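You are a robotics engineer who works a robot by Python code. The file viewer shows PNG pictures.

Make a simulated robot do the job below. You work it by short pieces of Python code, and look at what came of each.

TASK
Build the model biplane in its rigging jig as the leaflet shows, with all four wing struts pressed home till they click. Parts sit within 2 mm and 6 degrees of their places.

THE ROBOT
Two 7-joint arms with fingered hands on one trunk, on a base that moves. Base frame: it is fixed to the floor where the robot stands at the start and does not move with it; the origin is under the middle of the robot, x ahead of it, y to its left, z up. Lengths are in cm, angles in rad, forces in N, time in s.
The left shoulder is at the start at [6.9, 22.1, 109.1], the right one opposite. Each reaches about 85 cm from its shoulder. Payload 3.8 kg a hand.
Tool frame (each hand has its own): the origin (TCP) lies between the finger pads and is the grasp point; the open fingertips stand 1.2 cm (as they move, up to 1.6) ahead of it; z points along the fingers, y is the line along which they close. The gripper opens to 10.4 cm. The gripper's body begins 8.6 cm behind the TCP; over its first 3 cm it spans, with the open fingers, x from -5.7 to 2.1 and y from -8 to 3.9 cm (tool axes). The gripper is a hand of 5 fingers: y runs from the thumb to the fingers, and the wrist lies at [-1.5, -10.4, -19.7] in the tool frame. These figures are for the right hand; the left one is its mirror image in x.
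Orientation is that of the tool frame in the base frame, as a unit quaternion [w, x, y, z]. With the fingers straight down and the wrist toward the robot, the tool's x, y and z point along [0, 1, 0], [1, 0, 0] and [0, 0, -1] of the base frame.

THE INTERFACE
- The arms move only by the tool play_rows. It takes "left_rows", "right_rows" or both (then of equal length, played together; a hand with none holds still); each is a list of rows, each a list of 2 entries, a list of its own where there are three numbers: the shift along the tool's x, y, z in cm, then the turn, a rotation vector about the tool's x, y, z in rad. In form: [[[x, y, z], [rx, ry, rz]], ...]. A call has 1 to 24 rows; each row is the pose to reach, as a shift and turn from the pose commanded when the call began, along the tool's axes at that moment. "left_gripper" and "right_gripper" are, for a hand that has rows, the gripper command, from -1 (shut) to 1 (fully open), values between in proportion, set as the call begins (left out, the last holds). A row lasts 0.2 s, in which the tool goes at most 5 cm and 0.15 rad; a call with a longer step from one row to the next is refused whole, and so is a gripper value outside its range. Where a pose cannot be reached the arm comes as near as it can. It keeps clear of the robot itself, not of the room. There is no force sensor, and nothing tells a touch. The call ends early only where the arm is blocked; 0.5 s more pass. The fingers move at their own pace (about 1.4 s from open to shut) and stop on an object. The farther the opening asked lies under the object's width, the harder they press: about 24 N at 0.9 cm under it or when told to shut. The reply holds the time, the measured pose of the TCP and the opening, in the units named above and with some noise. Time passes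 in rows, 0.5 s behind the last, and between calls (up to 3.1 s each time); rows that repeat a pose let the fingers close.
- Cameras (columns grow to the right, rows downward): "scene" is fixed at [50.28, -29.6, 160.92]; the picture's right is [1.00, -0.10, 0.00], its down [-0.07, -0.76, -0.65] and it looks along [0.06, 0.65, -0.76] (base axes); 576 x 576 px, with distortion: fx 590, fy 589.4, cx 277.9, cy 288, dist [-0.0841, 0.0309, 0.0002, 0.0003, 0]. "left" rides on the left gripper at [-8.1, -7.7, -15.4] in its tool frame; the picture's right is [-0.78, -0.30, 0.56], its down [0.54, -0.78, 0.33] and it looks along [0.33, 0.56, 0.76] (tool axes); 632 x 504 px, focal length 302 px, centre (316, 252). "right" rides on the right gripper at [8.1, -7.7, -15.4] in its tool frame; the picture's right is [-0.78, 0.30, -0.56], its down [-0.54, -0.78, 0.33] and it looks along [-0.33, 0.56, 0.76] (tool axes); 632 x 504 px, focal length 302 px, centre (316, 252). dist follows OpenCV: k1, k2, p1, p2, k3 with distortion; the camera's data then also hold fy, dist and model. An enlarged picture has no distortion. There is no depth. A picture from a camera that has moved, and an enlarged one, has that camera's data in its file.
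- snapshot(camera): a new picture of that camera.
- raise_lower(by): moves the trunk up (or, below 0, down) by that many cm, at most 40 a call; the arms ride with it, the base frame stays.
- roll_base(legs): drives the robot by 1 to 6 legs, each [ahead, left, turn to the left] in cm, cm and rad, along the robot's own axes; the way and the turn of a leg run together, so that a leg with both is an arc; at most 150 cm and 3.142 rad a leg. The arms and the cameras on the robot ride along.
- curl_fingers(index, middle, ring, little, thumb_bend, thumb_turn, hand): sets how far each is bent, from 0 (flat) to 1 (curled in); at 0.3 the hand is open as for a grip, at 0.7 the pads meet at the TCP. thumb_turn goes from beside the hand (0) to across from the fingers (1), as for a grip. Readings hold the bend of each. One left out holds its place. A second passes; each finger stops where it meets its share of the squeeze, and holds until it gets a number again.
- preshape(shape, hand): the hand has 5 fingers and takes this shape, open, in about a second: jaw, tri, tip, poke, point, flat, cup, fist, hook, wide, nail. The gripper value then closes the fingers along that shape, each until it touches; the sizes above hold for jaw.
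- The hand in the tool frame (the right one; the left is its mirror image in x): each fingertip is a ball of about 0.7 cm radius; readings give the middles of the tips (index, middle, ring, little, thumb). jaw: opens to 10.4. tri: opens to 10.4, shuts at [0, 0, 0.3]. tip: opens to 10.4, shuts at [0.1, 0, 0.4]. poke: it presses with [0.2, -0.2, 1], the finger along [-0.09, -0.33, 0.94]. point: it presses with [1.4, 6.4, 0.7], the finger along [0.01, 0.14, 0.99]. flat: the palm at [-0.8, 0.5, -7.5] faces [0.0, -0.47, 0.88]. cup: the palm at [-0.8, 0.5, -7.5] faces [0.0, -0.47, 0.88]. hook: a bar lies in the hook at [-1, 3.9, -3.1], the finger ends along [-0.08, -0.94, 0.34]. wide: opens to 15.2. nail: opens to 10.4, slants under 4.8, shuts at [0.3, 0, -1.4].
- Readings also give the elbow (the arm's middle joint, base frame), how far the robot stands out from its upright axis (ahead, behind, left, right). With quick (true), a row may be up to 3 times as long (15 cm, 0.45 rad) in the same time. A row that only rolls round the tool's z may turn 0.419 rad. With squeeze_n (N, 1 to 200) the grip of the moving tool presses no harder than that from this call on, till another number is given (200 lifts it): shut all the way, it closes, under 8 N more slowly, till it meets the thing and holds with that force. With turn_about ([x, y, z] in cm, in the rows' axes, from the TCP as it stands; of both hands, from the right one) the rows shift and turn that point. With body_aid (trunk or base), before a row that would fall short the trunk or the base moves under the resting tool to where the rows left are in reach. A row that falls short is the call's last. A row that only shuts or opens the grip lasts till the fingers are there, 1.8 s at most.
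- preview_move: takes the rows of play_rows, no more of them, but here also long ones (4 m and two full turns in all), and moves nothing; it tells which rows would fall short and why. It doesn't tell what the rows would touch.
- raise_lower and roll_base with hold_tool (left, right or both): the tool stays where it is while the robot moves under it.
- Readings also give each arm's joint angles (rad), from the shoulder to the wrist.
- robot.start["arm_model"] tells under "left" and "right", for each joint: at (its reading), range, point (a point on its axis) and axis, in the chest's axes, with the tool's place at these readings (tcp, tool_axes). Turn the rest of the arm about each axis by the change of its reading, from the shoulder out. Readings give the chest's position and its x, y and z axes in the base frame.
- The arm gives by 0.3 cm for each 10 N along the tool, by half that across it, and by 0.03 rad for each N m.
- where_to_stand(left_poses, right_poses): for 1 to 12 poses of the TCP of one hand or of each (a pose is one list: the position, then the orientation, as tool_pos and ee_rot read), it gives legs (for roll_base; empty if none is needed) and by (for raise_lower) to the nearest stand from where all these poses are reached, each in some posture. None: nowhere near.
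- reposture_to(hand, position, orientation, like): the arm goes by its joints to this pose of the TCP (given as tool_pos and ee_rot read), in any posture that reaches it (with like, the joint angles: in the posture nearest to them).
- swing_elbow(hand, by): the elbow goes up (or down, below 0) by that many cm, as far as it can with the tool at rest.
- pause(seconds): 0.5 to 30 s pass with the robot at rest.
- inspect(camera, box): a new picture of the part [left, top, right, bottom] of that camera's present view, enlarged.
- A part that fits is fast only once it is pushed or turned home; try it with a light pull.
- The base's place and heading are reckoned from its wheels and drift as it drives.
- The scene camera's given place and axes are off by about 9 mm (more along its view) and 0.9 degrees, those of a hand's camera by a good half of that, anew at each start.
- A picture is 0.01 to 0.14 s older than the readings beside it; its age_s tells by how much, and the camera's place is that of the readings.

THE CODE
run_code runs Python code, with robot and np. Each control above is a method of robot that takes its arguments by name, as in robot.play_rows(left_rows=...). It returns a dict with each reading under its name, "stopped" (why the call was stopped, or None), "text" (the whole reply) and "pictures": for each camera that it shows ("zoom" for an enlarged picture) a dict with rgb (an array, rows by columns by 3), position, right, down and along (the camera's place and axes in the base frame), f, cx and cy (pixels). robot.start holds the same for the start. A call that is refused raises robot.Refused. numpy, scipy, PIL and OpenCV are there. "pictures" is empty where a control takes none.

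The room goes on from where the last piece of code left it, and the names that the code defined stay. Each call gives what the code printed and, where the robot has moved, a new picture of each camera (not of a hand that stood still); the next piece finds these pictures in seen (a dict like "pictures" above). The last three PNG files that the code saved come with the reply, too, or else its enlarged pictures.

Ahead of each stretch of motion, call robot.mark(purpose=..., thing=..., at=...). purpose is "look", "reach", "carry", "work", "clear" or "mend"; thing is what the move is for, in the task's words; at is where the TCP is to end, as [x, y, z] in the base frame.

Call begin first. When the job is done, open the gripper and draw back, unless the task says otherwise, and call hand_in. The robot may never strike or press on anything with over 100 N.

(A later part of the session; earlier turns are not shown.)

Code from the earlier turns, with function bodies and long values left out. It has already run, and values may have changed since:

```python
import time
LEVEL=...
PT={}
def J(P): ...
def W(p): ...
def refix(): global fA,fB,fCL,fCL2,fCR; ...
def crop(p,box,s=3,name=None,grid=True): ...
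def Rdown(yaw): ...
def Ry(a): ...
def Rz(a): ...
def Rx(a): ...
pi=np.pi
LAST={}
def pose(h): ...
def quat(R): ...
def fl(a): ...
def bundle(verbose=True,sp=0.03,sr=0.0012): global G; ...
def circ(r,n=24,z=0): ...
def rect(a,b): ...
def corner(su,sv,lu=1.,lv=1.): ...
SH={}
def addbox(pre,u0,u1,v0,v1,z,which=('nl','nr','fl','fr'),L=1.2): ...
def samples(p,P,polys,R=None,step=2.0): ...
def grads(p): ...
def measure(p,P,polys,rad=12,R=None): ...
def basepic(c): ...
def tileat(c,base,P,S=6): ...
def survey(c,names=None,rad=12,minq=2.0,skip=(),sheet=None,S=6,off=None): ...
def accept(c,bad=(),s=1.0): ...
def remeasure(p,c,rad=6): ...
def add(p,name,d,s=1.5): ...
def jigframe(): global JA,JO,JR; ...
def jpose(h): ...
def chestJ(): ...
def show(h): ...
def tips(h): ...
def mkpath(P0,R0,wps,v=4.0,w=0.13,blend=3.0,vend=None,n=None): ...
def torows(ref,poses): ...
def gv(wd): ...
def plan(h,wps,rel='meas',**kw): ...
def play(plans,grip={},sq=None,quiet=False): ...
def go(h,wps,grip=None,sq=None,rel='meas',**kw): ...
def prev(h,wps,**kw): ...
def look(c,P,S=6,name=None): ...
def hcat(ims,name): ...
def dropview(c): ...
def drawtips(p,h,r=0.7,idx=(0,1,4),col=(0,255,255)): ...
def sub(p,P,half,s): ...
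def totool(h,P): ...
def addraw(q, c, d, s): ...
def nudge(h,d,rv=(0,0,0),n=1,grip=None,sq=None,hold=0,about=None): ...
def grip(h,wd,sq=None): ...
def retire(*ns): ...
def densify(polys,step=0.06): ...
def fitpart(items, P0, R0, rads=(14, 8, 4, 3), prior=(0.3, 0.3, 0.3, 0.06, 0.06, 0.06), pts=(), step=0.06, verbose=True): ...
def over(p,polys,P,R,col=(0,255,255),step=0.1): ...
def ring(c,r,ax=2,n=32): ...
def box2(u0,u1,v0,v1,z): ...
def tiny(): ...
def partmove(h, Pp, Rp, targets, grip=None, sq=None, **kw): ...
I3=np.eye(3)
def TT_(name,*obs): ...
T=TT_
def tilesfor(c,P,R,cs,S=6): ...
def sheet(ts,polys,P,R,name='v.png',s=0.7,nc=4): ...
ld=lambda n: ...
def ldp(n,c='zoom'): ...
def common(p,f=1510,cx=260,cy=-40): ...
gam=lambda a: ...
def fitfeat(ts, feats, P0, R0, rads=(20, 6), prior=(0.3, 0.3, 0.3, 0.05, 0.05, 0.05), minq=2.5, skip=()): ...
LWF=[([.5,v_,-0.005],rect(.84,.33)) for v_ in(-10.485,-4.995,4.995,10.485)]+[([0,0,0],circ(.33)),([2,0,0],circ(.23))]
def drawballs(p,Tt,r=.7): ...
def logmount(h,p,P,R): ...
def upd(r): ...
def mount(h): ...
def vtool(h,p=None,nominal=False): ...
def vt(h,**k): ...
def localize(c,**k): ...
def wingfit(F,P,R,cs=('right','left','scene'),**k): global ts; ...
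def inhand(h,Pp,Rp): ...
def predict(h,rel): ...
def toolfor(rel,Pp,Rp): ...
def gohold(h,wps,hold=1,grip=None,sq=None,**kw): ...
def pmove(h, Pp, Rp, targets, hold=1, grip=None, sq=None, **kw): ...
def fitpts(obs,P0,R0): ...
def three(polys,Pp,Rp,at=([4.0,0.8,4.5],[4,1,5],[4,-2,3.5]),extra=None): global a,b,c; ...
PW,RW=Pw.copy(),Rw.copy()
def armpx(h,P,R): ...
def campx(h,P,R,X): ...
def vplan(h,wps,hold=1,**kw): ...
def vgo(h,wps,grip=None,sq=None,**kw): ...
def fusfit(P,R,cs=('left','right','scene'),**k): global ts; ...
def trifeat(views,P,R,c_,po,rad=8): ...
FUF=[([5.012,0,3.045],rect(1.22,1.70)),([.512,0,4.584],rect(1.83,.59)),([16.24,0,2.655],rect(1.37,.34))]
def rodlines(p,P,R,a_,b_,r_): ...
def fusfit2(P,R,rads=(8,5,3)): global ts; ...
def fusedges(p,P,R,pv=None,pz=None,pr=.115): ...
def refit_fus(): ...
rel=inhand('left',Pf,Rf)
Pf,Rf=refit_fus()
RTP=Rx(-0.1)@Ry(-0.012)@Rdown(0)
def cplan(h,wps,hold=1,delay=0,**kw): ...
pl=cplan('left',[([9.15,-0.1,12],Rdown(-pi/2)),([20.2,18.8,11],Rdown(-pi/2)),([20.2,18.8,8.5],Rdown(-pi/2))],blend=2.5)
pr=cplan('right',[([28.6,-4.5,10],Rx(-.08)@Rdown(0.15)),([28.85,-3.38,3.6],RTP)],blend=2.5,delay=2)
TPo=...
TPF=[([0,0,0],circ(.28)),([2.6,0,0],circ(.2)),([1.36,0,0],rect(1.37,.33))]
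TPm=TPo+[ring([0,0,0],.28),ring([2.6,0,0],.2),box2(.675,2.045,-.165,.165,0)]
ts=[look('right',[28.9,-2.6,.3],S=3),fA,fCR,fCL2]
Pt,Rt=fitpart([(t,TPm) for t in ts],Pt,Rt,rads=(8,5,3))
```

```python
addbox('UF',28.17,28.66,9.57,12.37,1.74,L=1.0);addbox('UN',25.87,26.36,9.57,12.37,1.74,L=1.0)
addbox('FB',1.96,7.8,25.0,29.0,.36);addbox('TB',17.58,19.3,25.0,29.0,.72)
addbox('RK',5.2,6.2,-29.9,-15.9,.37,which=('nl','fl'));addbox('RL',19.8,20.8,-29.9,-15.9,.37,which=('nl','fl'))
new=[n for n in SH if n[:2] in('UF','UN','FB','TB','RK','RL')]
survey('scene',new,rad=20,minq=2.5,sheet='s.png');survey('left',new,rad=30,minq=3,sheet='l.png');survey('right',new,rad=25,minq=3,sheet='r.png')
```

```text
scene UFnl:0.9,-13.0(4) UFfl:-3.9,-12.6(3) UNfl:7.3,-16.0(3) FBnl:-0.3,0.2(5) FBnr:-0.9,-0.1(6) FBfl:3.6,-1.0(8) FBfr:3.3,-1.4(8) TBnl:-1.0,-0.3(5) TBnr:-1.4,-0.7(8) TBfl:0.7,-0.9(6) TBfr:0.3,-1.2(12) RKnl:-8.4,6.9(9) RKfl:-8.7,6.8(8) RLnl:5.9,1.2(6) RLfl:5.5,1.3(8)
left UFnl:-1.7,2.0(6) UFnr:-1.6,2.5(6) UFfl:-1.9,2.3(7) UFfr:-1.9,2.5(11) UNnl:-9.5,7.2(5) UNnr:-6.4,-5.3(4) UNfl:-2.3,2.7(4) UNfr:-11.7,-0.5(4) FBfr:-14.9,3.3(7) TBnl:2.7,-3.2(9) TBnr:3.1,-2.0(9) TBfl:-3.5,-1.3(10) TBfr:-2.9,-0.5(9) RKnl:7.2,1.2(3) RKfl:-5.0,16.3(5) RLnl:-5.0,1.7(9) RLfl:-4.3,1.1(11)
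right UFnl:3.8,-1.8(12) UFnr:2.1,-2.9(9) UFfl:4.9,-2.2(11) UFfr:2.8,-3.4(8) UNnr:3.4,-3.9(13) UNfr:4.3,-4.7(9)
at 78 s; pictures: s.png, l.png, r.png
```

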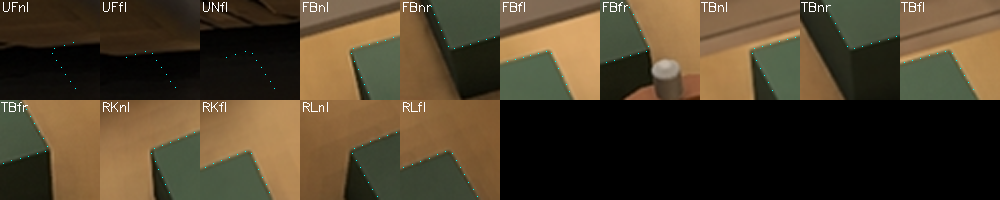

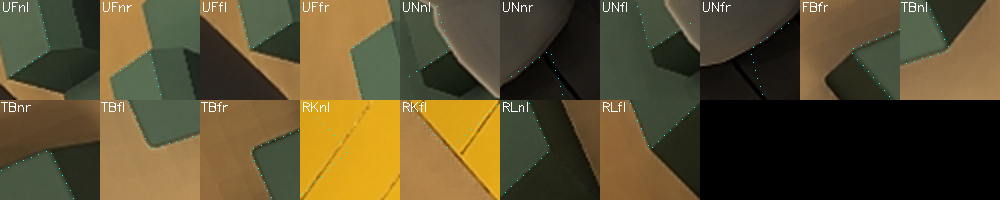

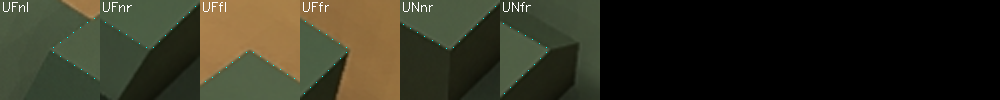

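```python
accept('scene',['UFnl','UFfl','UNfl']);accept('left',['UNnl','UNnr','UNfr','RKnl','RKfl']);accept('right')
LEVEL.append(['UFnl','UFfr','UNnr','UNfl']);LEVEL.append(['RKnl','RLnl'])
retire('UNnl')
t0=time.time();bundle();refix();print(time.time()-t0)
print([(n,J(PT[n]).round(2).tolist()) for n in('UFnl','UFfr','UNnr','FBnl','TBnr','RKnl','RLfl')])
r=vgo('right',[([28.85,-3.38,0.74],RTP)],v=1.5)
vt('right');look('right',[28.9,-3,.3],S=4,name='v.png')
```

```text
rms 0.46 bad []
scene [ 0.7243 -0.2924 -1.7471 -0.0067  0.0077 -0.0042] sd [0.0719 0.0855 0.0613 0.0008 0.0007 0.0005]
left [ 0.2625 -0.3643 -0.4486  0.0014  0.0055  0.0062] sd [0.0325 0.0243 0.0428 0.0004 0.0004 0.0005]
right [ 0.0979 -0.1213 -0.0092 -0.0103  0.0039 -0.0037] sd [0.0325 0.0226 0.0423 0.0004 0.0004 0.0005]
G [-0.0622 -0.0295 -0.0023] JO [40.8846 26.998  82.7373] 0.31813385058559934 last vc [array([ 0.0799, -0.0134,  0.0036,  0.0009,  0.0009, -0.0012]), array([ 0.0483, -0.001 , -0.0037,  0.0001, -0.0001,  0.0001])]
25.829264640808105
[('UFnl', [28.23, 12.37, 1.72]), ('UFfr', [28.73, 9.58, 1.72]), ('UNnr', [25.93, 9.58, 1.72]), ('FBnl', [1.94, 28.97, 0.39]), ('TBnr', [17.54, 25.0, 0.77]), ('RKnl', [4.93, -16.0, 0.36]), ('RLfl', [20.92, -16.0, 0.36])]
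right J [28.798 -3.491  0.733] yaw 0.0023 z [ 0.0123 -0.102  -0.9947] w 4.39 q [1.4, 0.016, -1.492, 0.543, 0.845, -0.895, 0.744] t 78.5
   rows 4 meas-cmd [-0.007 -0.015 -0.03 ] [-0.004  -0.0011 -0.0011]
right located on 10 of 15 rms 0.29;    vision TCP [28.78  -3.593  0.758] z [ 0.0113 -0.1029 -0.9946] tips [[31.64, -2.75, 0.39], [31.69, -4.46, 0.49], [25.83, -3.61, 0.42]]
at 79 s; pictures: scene, right, v.png
```

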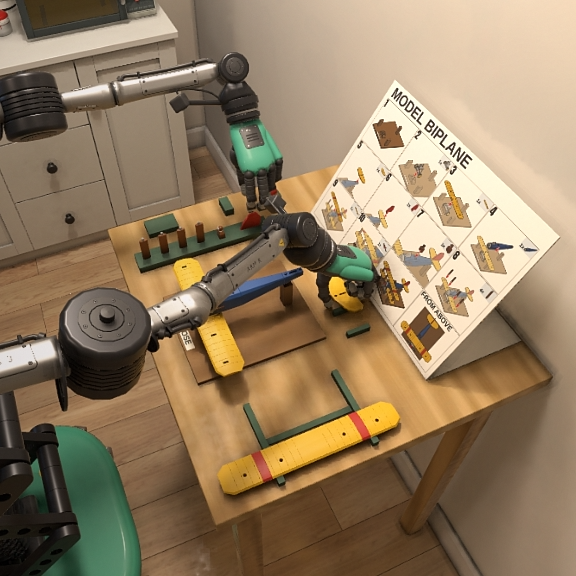

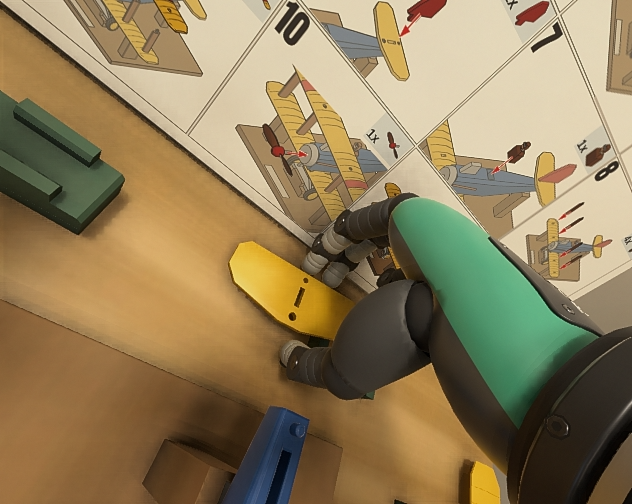

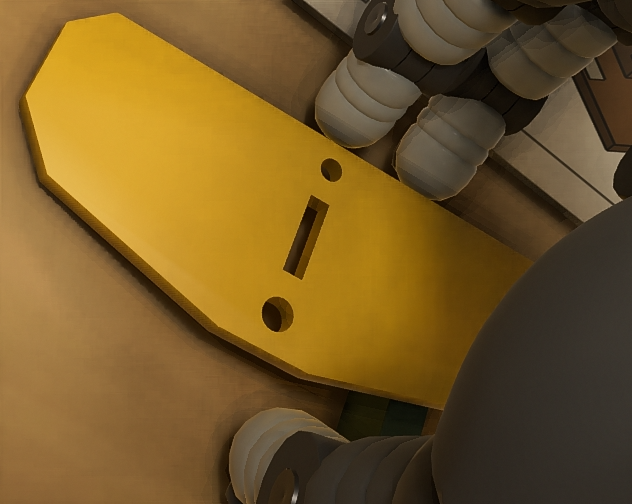

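```python
retire('tpB','tpS')
nudge('right',[0.03,0.2,-0.11],hold=1)
vt('right')
grip('right',0,6)
P,R=vt('right')
def tpfit(P,R,cs=('right',),rads=(14,8,4,3)):
    global ts
    ts=[]
    for c_ in cs: ts+=tilesfor(c_,P,R,{'right':[[1.3,2.8,0],[1.3,0,0]],'left':[[1.3,0,0]],'scene':[[1.3,0,0]]}[c_])
    P,R=fitfeat(ts,TPF,P,R,rads=(25,8),minq=1.8,prior=(.2,.2,.1,.03,.03,.03))
    return fitpart([(t,TPm) for t in ts],P,R,rads=rads,prior=(.2,.2,.2,.05,.05,.05))
Pt,Rt=tpfit(Pt,Rt)
TT=P+np.array(LAST['right_fingertips'])[[0,1,4]]@R.T;print('tips in part',((TT-Pt)@Rt).round(2).tolist())
sheet(ts,TPm,Pt,Rt,s=.8)
```

```text
right J [28.817 -3.276  0.613] yaw -0.0017 z [ 0.011  -0.1005 -0.9949] w 4.39 q [1.4, 0.0, -1.489, 0.518, 0.845, -0.89, 0.738] t 79.2
   rows 2 meas-cmd [-0.019 -0.    -0.041] [-0.0024 -0.0001 -0.0051]
right located on 8 of 13 rms 0.19;    vision TCP [28.833 -3.31   0.659] z [ 0.0109 -0.1021 -0.9947] tips [[31.7, -2.47, 0.29], [31.75, -4.18, 0.39], [25.89, -3.33, 0.33]]
right J [28.804 -3.251  0.603] yaw -0.0017 z [ 0.011  -0.1005 -0.9949] w 3.39 q [1.4, 0.0, -1.491, 0.52, 0.845, -0.89, 0.738] t 80.5
   tips [[0.81, 2.31, 0.36], [-0.86, 2.32, 0.27], [-0.02, -2.49, 0.2]]
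right located on 9 of 13 rms 0.26;    vision TCP [28.84  -3.306  0.632] z [ 0.0113 -0.1019 -0.9947] tips [[31.15, -2.54, 0.22], [31.16, -4.19, 0.48], [26.35, -3.35, 0.41]]
part at [27.526 -2.608  0.375] yaw,pitch,roll [-0.0108 -0.0015 -0.1629] sd [0.043 0.055 0.088 0.03  0.013 0.009]
    0.1:0.1 0.2:0.4 1.0:1.2 1.1:0.1 1.2:0.5
part at [27.494 -2.576  0.453] rot [-0.1648  0.0027 -0.0102] sd [0.007 0.009 0.017 0.005 0.003 0.003] inl [0.81, 0.7]
tips in part [[3.66, 0.11, -0.21], [3.68, -1.56, -0.23], [-1.13, -0.76, -0.18]]
at 81 s; pictures: scene, right, v.png
```

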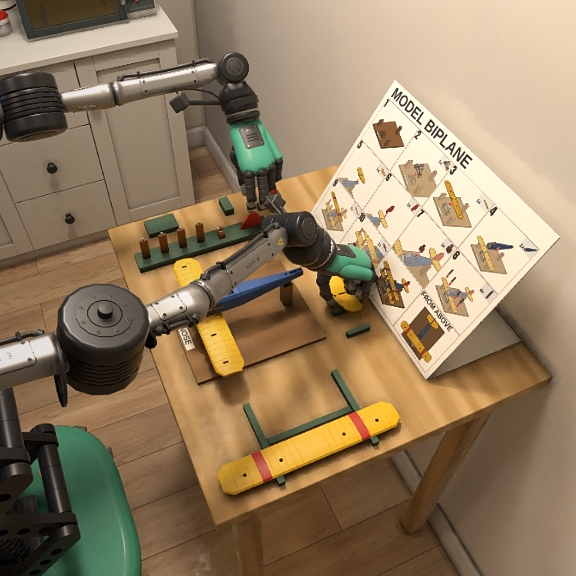

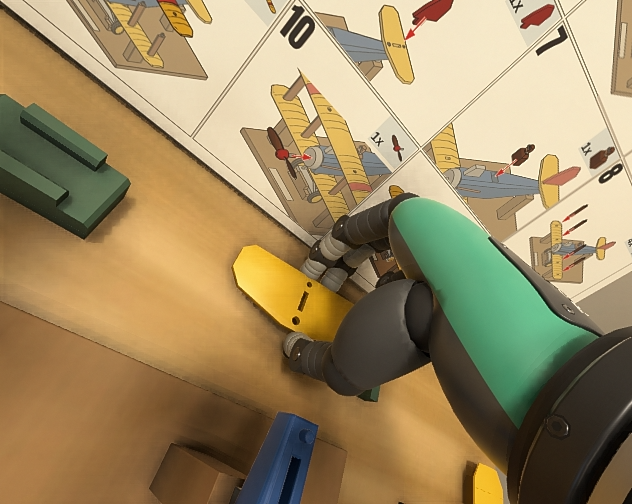

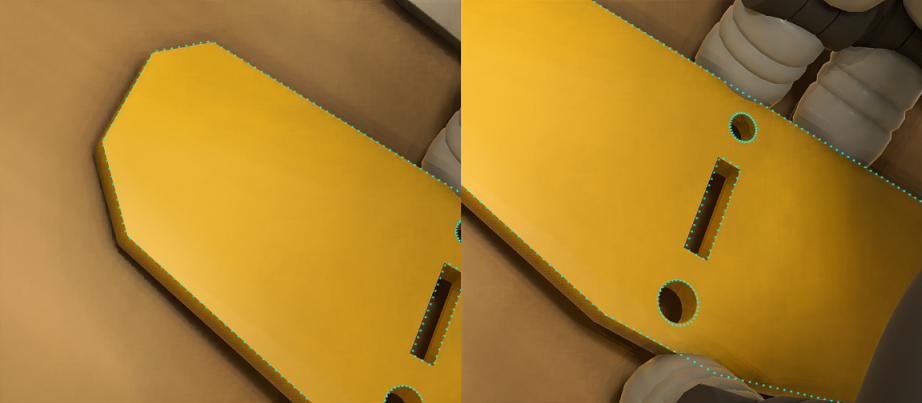

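```python
robot.mark(purpose='mend',thing='tailplane',at=fl(W([29.0,-4.55,0.8])))
Pt,Rt=np.array([27.52,-2.6,.385]),Rz(-.01)@Rx(-.163)
Pg=Pt+Rt@[1.45,-1.97,0.08];print(Pg)
grip('right',4.2)
r=vgo('right',[(Pg,Rx(-.15)@Ry(-.01)@Rdown(0))],n=2)
P,R=vt('right');Pt,Rt=tpfit(Pt,Rt)
TT=P+np.array(LAST['right_fingertips'])[[0,1,4]]@R.T;print('tips in part',((TT-Pt)@Rt).round(2).tolist());tiny()
```

```text
[28.9506 -4.5453  0.7836]
right J [28.813 -3.254  0.613] yaw -0.0017 z [ 0.011  -0.1005 -0.9949] w 4.17 q [1.4, 0.0, -1.491, 0.52, 0.845, -0.89, 0.738] t 81.8
   tips [[0.86, 2.75, 0.44], [-0.91, 2.8, 0.41], [-0.04, -2.95, 0.32]]
right J [28.988 -4.449  0.753] yaw 0.009 z [ 0.0117 -0.1447 -0.9894] w 4.23 q [1.403, 0.005, -1.499, 0.517, 0.834, -0.901, 0.714] t 82.6
   rows 3 meas-cmd [ 0.035  0.01  -0.017] [ 0.0011 -0.0014  0.0035]
right located on 5 of 11 rms 0.66;    vision TCP [28.964 -4.487  0.711] z [ 0.0128 -0.1394 -0.9901] tips [[31.71, -3.67, 0.19], [31.78, -5.42, 0.46], [26.01, -4.47, 0.4]]
part at [27.462 -2.664  0.376] yaw,pitch,roll [-0.0045  0.0048 -0.163 ] sd [0.041 0.051 0.088 0.03  0.013 0.009]
    0.2:0.5 1.0:0.5 1.1:0.4 1.2:0.5
part at [27.461 -2.679  0.373] rot [-0.1572 -0.0077  0.0032] sd [0.007 0.008 0.016 0.005 0.002 0.003] inl [0.83, 0.74]
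tips in part [[4.25, -0.96, -0.37], [4.31, -2.73, -0.37], [-1.46, -1.77, -0.24]]
at 83 s; pictures: scene, right, t.png
```

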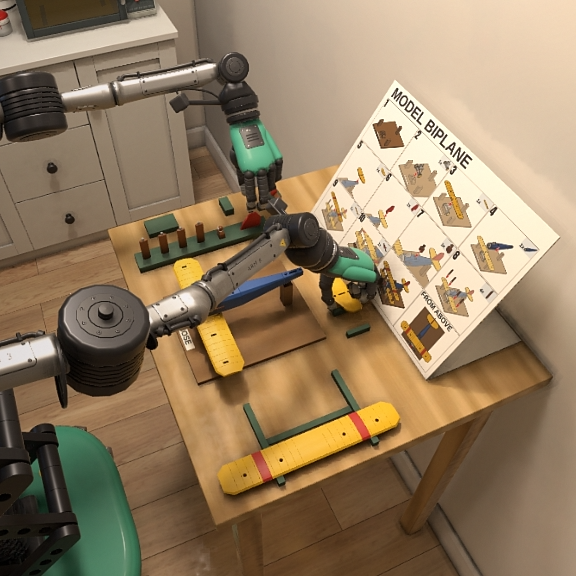

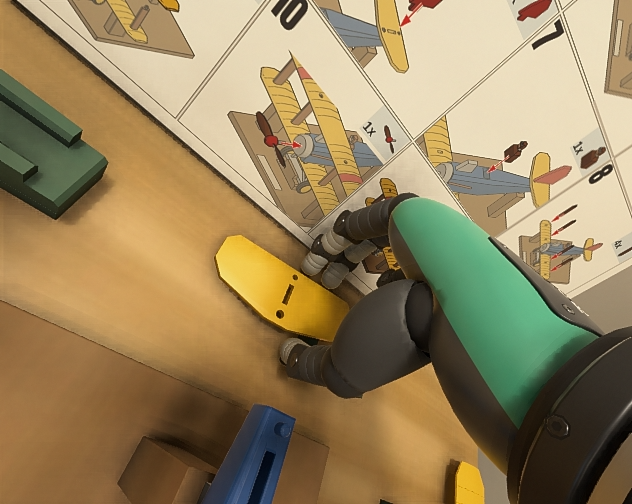

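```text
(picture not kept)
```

```python
grip('right',0,5)
robot.mark(purpose='carry',thing='tailplane',at=fl(W([20.55,-1.85,7.7])))
rel=inhand('right',Pt+[0.08,0,0],Rt)
nudge('right',[-0.2,0,1.4],n=2)
P,R=vt('right');Pt,Rt=tpfit(*predict('right',rel))
TT=P+np.array(LAST['right_fingertips'])[[0,1,4]]@R.T;print('tips in part',((TT-Pt)@Rt).round(2).tolist())
localize('left')
Pf,Rf=fitfeat(tilesfor('left',Pf,Rf,[[5,0,3],[16,0,2.6]])+tilesfor('scene',Pf,Rf,[[5,0,3],[16,0,2.6]]),FUF,Pf,Rf,rads=(15,6),minq=1.8,prior=(.1,.1,.03,.003,.003,.02))
print(Pf+Rf@[14.88,0,2.655]);sheet(ts,TPm,Pt,Rt,s=.6)
```

```text
right J [29.001 -4.474  0.763] yaw 0.0073 z [ 0.0116 -0.1446 -0.9894] w 3.02 q [1.403, 0.005, -1.499, 0.517, 0.833, -0.902, 0.714] t 83.9
   tips [[0.9, 2.23, 0.38], [-0.76, 2.07, 0.42], [0.1, -2.36, 0.28]]
right J [28.739 -4.503  2.093] yaw 0.0101 z [ 0.011  -0.1402 -0.9901] w 3.01 q [1.44, 0.052, -1.557, 0.604, 0.878, -0.93, 0.754] t 85.0
   rows 2 meas-cmd [-0.017 -0.047 -0.077] [ 0.0056 -0.0005  0.0046]
right located on 5 of 12 rms 0.08;    vision TCP [28.831 -4.64   2.142] z [ 0.0136 -0.1451 -0.9893] tips [[31.06, -3.78, 1.66], [30.91, -5.43, 1.86], [26.38, -4.6, 1.85]]
part at [27.338 -2.791  1.658] yaw,pitch,roll [ 0.0008 -0.0168 -0.1585] sd [0.041 0.051 0.087 0.03  0.014 0.009]
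    0.2:0.4 1.0:0.3 1.1:0.6 1.2:0.4
part at [27.278 -2.74   1.778] rot [-0.1524 -0.0181  0.003 ] sd [0.007 0.008 0.017 0.005 0.003 0.003] inl [0.85, 0.7]
tips in part [[3.77, -1.02, -0.34], [3.62, -2.68, -0.39], [-0.9, -1.85, -0.19]]
left located on 21 of 49 rms 0.46; part at [4.193 0.054 4.533] yaw,pitch,roll [-0.0062  0.0008 -0.0073] sd [0.016 0.096 0.026 0.003 0.002 0.006]
    1.2:0.2 3.2:0.2
[19.0752 -0.0178  7.1769]
at 85 s; pictures: scene, right, v.png
```

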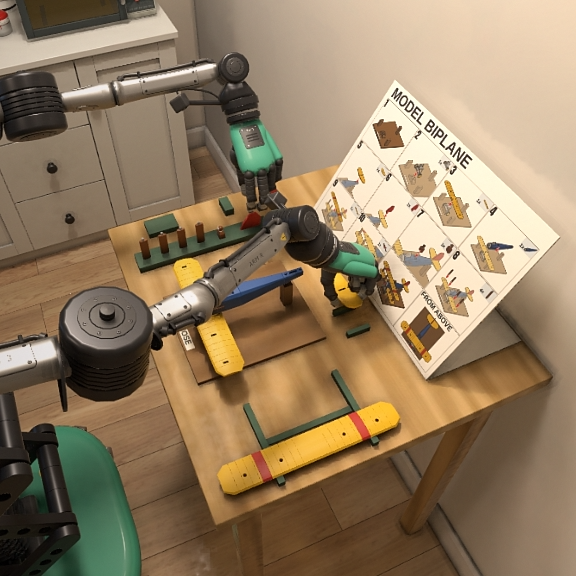

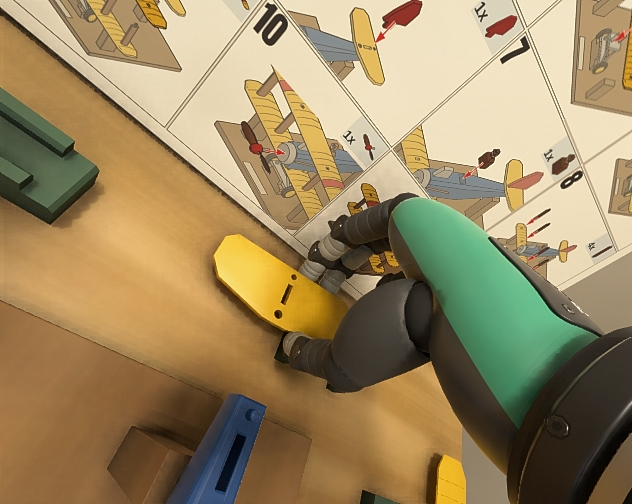

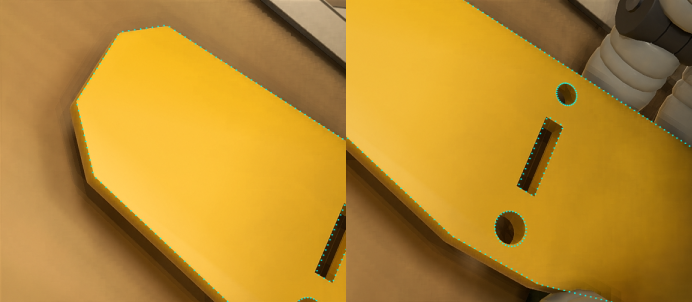

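```python
tt=sum([tilesfor(c_,Pf,Rf,[[16.2,0,2.65]]) for c_ in('left','scene','right')],[])
X=trifeat(tt,np.zeros(3),I3,Pf+Rf@[16.24,0,2.655],FUF[2][1],rad=15)
TAIL=X.copy();yawF=np.arctan2(X[1]-0.05,X[0]-4.19);print(yawF)
TPgoal=TAIL+Rz(yawF)@[-1.36,0,0.43];print(TPgoal)
rel=inhand('right',Pt,Rt)
wp=[toolfor(rel,[26.5,-2.0,9.9],Rx(-.04)),toolfor(rel,TPgoal+[0,0,2.3],Rz(yawF)),toolfor(rel,TPgoal+[0,0,0.75],Rz(yawF))]
r=gohold('right',wp,v=2.5,blend=1.5)
P,R=vt('right');localize('left');Pt,Rt=tpfit(*predict('right',rel),cs=('right','left','scene'))
TT=P+np.array(LAST['right_fingertips'])[[0,1,4]]@R.T;print('tips in part',((TT-Pt)@Rt).round(2).tolist())
sheet(ts,TPm,Pt,Rt,s=.8)
```

```text
[20.44 -0.03  7.18] -> [20.439 -0.031  7.172] [0.002 0.003 0.002]
-0.005007964177614299
[19.079  -0.0246  7.6022]
right J [20.641 -1.984  8.353] yaw 0.0029 z [-0.0087  0.0085 -0.9999] w 3.07 q [1.487, 0.407, -1.499, 1.344, 0.853, -1.169, 1.073] t 87.1
   rows 9 meas-cmd [ 0.021 -0.016 -0.043] [0.0017 0.004  0.0024]
right located on 13 of 22 rms 0.24;    vision TCP [20.561 -2.051  8.303] z [-0.0064  0.0072 -1.    ] tips [[22.64, -1.07, 7.9], [22.66, -2.99, 7.89], [18.11, -1.95, 8.07]]
left located on 22 of 49 rms 0.8; part at [19.087 -0.019  8.225] yaw,pitch,roll [-0.0354  0.0232  0.    ] sd [0.007 0.011 0.015 0.03  0.009 0.008]
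    0.2:0.3 1.0:0.5 1.1:1.6 1.2:0.4 2.0:0.9 2.1:0.0 2.2:0.1 3.0:0.1 3.1:4.7 3.2:0.2
part at [19.073 -0.01   8.27 ] rot [-0.0377  0.0262 -0.0446] sd [0.002 0.003 0.006 0.001 0.001 0.001] inl [0.82, 0.65, 0.71, 0.41]
tips in part [[3.62, -0.88, -0.32], [3.73, -2.8, -0.39], [-0.87, -1.97, -0.3]]
at 87 s; pictures: scene, right, v.png
```

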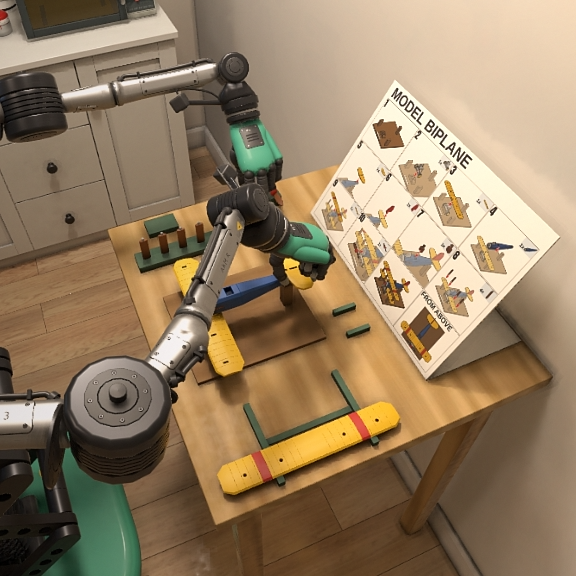

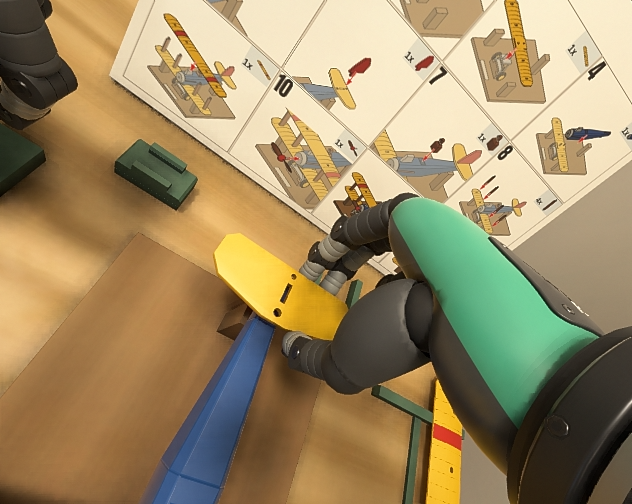

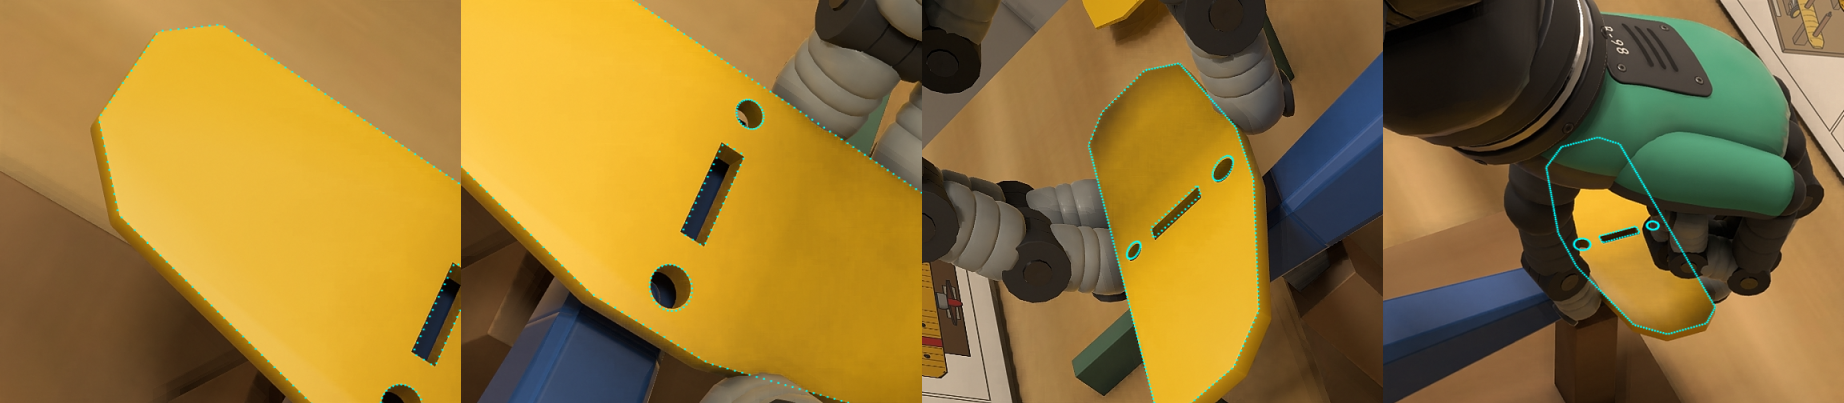

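```python
def refit_tp():
    P,R=vt('right');localize('left');p,r=tpfit(*predict('right',rel),cs=('right','left','scene'))
    TT=P+np.array(LAST['right_fingertips'])[[0,1,4]]@R.T;print('tips in part',((TT-p)@r).round(2).tolist());sheet(ts[1:3],TPm,p,r,s=.8);return p,r
rel=inhand('right',Pt,Rt)
r=pmove('right',Pt,Rt,[(TPgoal+[0,0,0.42],Rz(yawF))],n=2)
Pt,Rt=refit_tp()
```

```text
right J [20.615 -1.933  8.003] yaw 0.0428 z [ 0.021   0.0485 -0.9986] w 3.07 q [1.484, 0.447, -1.517, 1.381, 0.852, -1.091, 1.075] t 88.1
   rows 3 meas-cmd [-0.091 -0.011 -0.109] [ 0.0037 -0.0005  0.003 ]
right located on 13 of 22 rms 0.31;    vision TCP [20.716 -2.06   8.022] z [ 0.0239  0.0456 -0.9987] tips [[22.76, -0.98, 7.72], [22.86, -2.89, 7.64], [18.27, -2.05, 7.71]]
left located on 18 of 49 rms 0.46; part at [19.165 -0.088  7.975] yaw,pitch,roll [-0.0002 -0.0033  0.0005] sd [0.008 0.01  0.017 0.03  0.008 0.006]
    0.2:0.4 1.0:0.1 1.1:0.2 1.2:0.4 2.0:1.0 2.1:1.0 2.2:0.5 3.0:0.7 3.1:6.8 3.2:0.9
part at [19.164 -0.095  7.974] rot [ 0.0069 -0.0097  0.    ] sd [0.003 0.003 0.006 0.001 0.002 0.001] inl [0.83, 0.7, 0.65, 0.39]
tips in part [[3.59, -0.89, -0.28], [3.69, -2.8, -0.35], [-0.9, -1.95, -0.24]]
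at 88 s; pictures: scene, v.png
```

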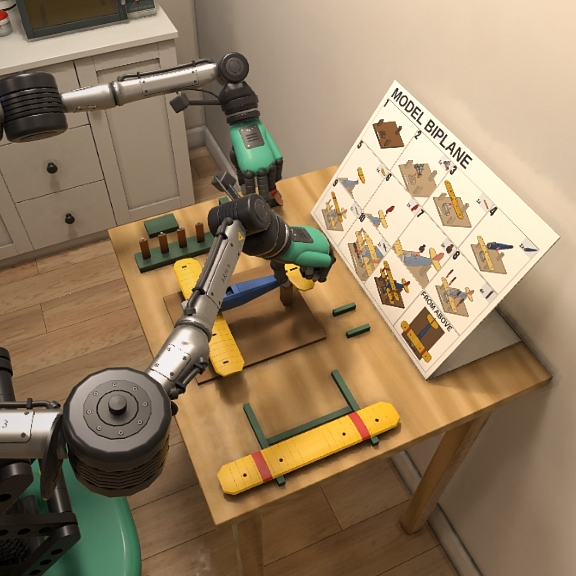

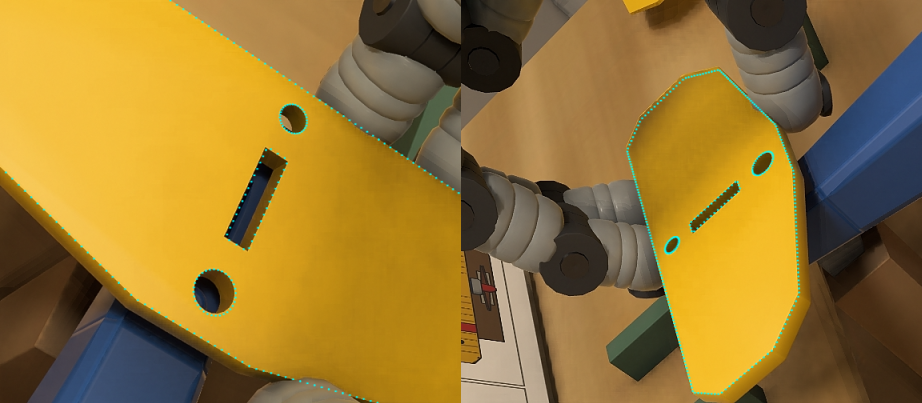

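```python
rel=inhand('right',Pt,Rt)
r=pmove('right',Pt,Rt,[(TPgoal+[0,0,0.36],Rz(yawF)),(TPgoal+[0,0,-0.03],Rz(yawF))],v=0.18,blend=0.03)
Pt,Rt=refit_tp()
```

```text
right J [20.562 -2.     7.583] yaw 0.0359 z [ 0.0124  0.0368 -0.9992] w 3.07 q [1.48, 0.435, -1.518, 1.368, 0.853, -1.101, 1.073] t 89.3
   rows 6 meas-cmd [-0.048 -0.141 -0.126] [-0.0009 -0.0013  0.0009]
right located on 12 of 22 rms 0.23;    vision TCP [20.592 -2.008  7.665] z [ 0.0137  0.036  -0.9993] tips [[22.64, -0.94, 7.33], [22.73, -2.86, 7.27], [18.04, -2.06, 7.4]]
left located on 21 of 49 rms 0.71; part at [19.018 -0.08   7.607] yaw,pitch,roll [ 0.0078  0.0054 -0.0026] sd [0.007 0.01  0.016 0.03  0.008 0.006]
    0.2:0.5 1.0:0.3 1.1:0.3 1.2:0.4 2.0:1.1 2.1:0.6 2.2:0.0 3.0:0.2 3.1:0.5 3.2:0.2
part at [19.    -0.078  7.652] rot [-0.0094  0.0042  0.0067] sd [0.002 0.003 0.005 0.001 0.002 0.001] inl [0.84, 0.66, 0.74, 0.38]
tips in part [[3.64, -0.88, -0.31], [3.71, -2.8, -0.39], [-0.98, -1.97, -0.28]]
at 89 s; pictures: scene, right, v.png
```

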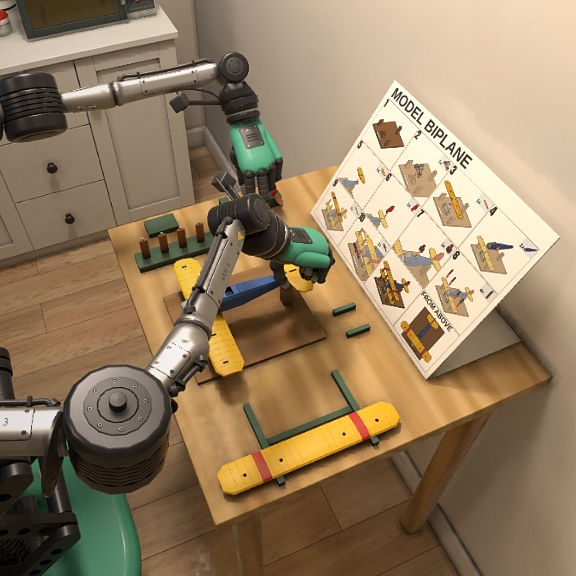

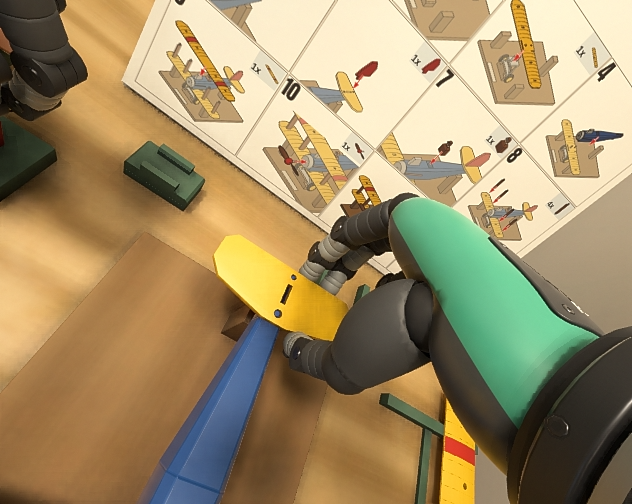

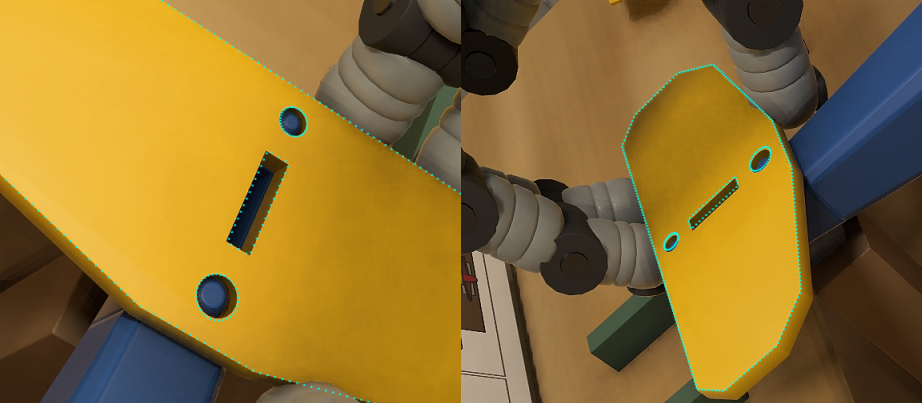

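```python
fa=crop(fA,[760,290,930,440],5);fb_=look('left',[20.3,18.97,2.4]);fc=crop(fCL,[305,490,465,630],5)
hcat([fa,fb_,fc],'v.png')
```

```text
at 89 s; pictures: none, as the robot has not moved
```

View /workdir/runs/start0/v.png

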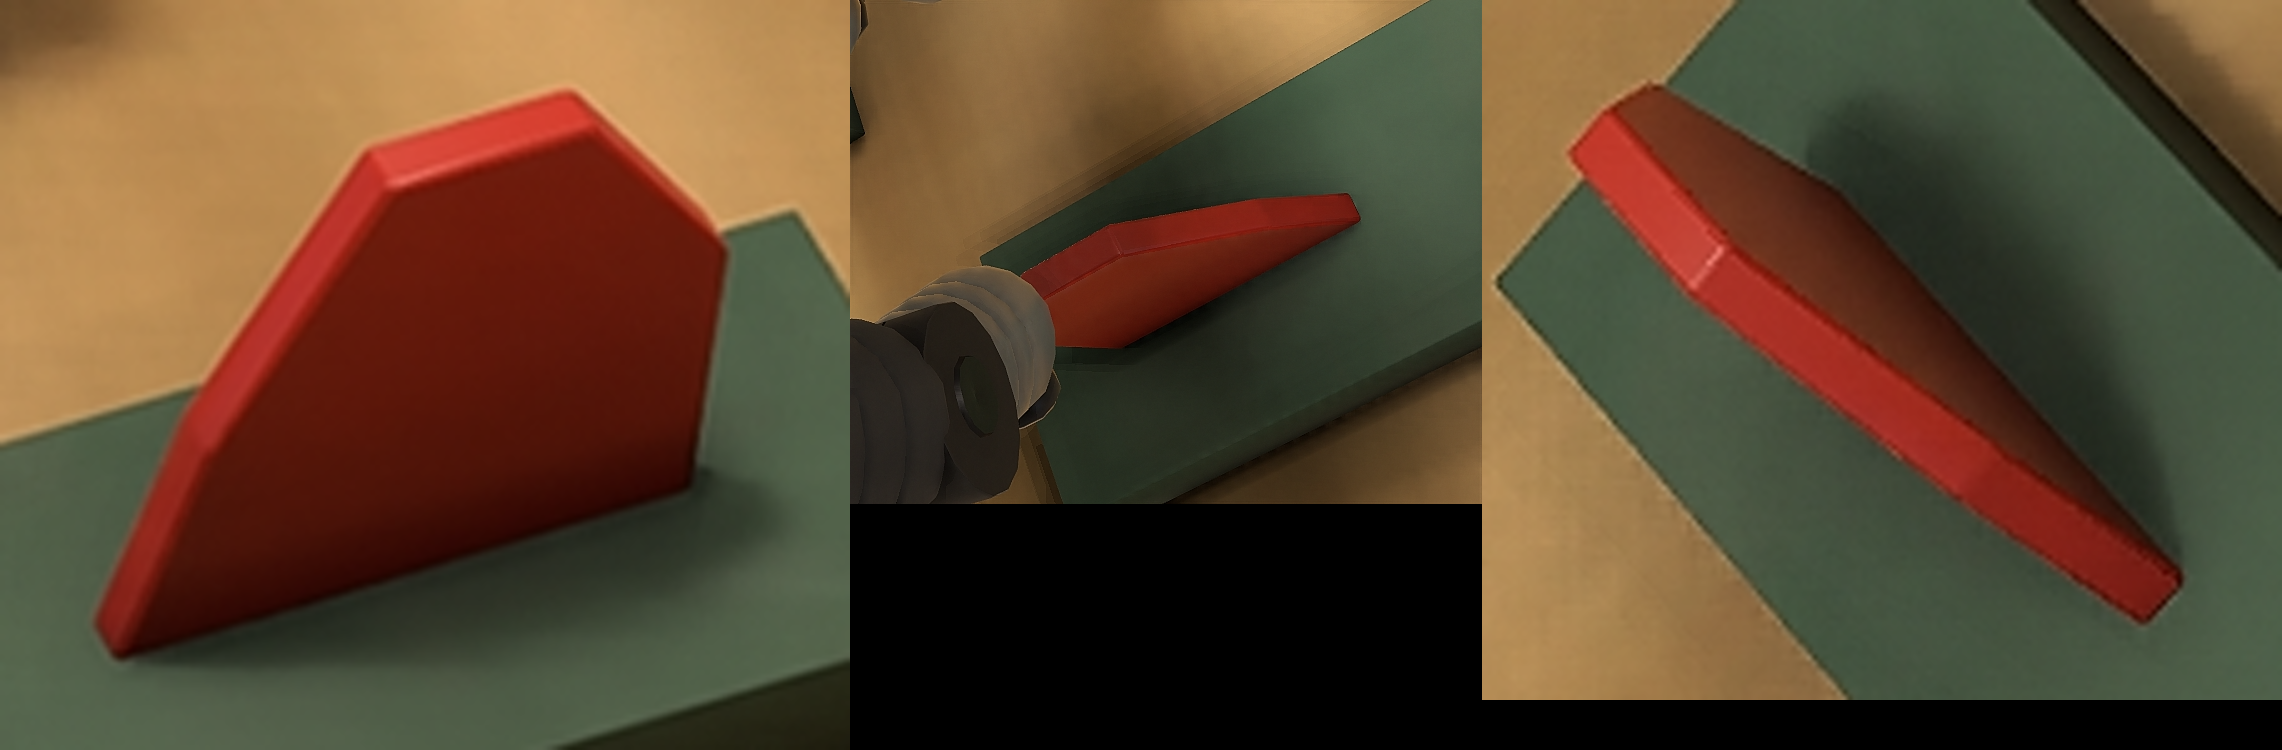

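```python
for p,q in zip([(121,659),(209,459),(388,189),(594,126),(727,252),(691,488)],[(2183,577),(2003,455),(1726,243),(1613,107),(1655,83),(1841,196)]): T('r',fa,p,fc,(q[0]-1482,q[1]))
print()
for p,q,s in zip([(95,622),(183,422),(364,150)],[(2144,624),(1961,502),(1693,290)],[(1361,219),(1270,229),(1122,257)]): T('l',fa,p,fc,(q[0]-1482,q[1]),fb_,(s[0]-850,s[1]))
print(LAST['chest position'],LAST['trunk travel left (down, up)'])
pil=[crop(fA,[625,380,705,490],6),look('left',[14.5,18.97,2]),crop(fCL,[455,640,565,740],6)]
hcat(pil,'v.png')
```

```text
r [18.34 18.8   0.62] e 0.0; r [19.   18.81  2.1 ] e 0.01; r [20.28 18.79  3.99] e 0.02; r [21.64 18.77  4.  ] e 0.01; r [22.53 18.78  2.59] e 0.01; r [22.26 18.82  0.59] e 0.02; 
l [18.31 19.18  0.63] e 0.01; l [19.   19.2   2.11] e 0.02; l [20.29 19.2   3.94] e 0.03; [-0.63, 15.52, 118.32] [-25.5, 20.1]
at 89 s; pictures: v.png
```

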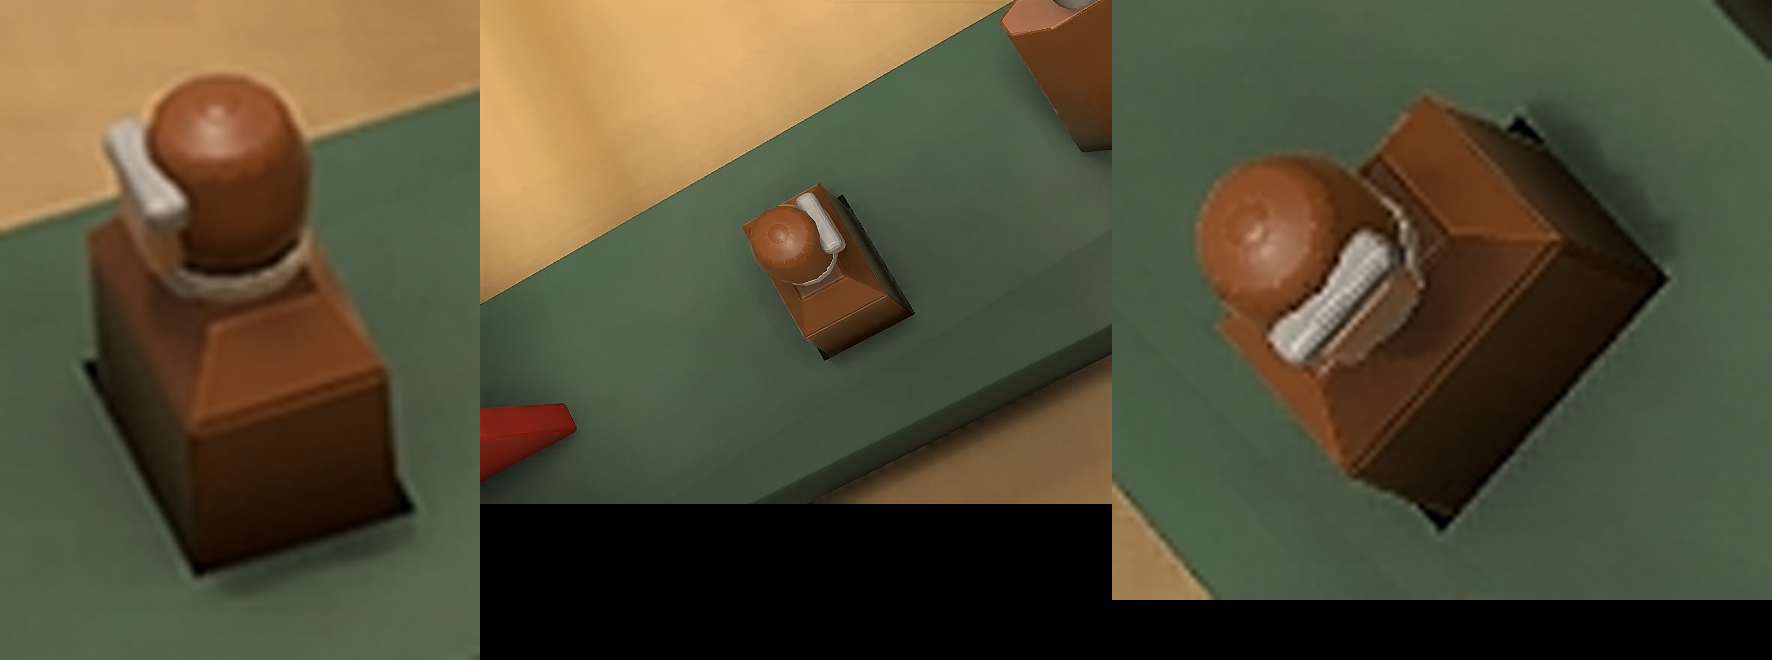

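```python
robot.mark(purpose='clear',thing='tailplane',at=fl(W([15,-18,11])))
grip('right',4.8)
robot.mark(purpose='reach',thing='fin',at=fl(W([20.55,18.87,2.7])))
pr=cplan('right',[([20.6,-2.3,12.3],Rdown(0.03)),([15,-18,11],Rdown(1.45))],blend=2.0)
pl=vplan('left',[([20.55,18.87,6.0],Rdown(-pi/2)),([20.55,18.87,2.7],Rdown(-pi/2))],n=8,blend=1)
r=play({'left':pl,'right':pr})
vt('left');vt('right')
tt=sum([tilesfor(c_,TPgoal,I3,[[1.3,0,0]]) for c_ in('left','scene','right')],[])
Pt,Rt=fitfeat(tt,TPF,TPgoal,I3,rads=(20,6),minq=1.8,prior=(.2,.2,.1,.01,.01,.03));Pt,Rt=fitpart([(t,TPm) for t in tt],Pt,Rt,rads=(6,4,3))
sheet(tt,TPm,Pt,Rt,s=.8)
```

```text
right J [20.565 -1.99   7.593] yaw 0.0359 z [ 0.0124  0.0368 -0.9992] w 4.73 q [1.48, 0.435, -1.518, 1.368, 0.853, -1.101, 1.073] t 91.0
   tips [[0.92, 3.08, 0.42], [-0.95, 3.07, 0.4], [0.03, -3.26, 0.39]]
left J [20.264 19.123  5.433] yaw -1.5737 z [ 0.0023  0.0017 -1.    ] w 2.88 q [1.407, 0.194, -0.826, 0.3, 1.487, -1.506, -1.604] t 92.5
   rows 15 meas-cmd [-0.12  -0.137  2.663] [-0.0009 -0.0056  0.0028]
right J [18.724 -7.196 11.793] yaw 0.4668 z [ 0.  0. -1.] w 4.73 q [1.52, 0.663, -1.454, 1.491, 1.185, -0.983, 0.442] t 92.5
   rows 15 meas-cmd [ 3.724 10.804  0.793] [-0.     -0.     -0.9832]
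left located on 16 of 45 rms 0.47;    vision TCP [20.327 19.027  5.43 ] z [ 0.0039 -0.0025 -1.    ] tips [[19.37, 16.83, 4.92], [21.18, 16.87, 5.02], [20.4, 21.33, 5.15]]
right located on 14 of 27 rms 0.34;    vision TCP [18.807 -7.215 11.84 ] z [ 0.0002 -0.0013 -1.    ] tips [[21.14, -5.01, 11.42], [21.98, -6.68, 11.44], [15.88, -8.65, 11.45]]
part at [19.055 -0.066  7.565] yaw,pitch,roll [0.0087 0.0008 0.    ] sd [0.008 0.022 0.014 0.01  0.007 0.011]
    0.0:0.1 0.1:0.2 0.2:0.1 2.1:0.3 2.2:0.1
part at [19.058 -0.055  7.562] rot [-0.0097 -0.0062  0.0038] sd [0.003 0.004 0.005 0.001 0.002 0.001] inl [0.63, 0.2, 0.88]
at 93 s; pictures: scene, right, left, v.png
```

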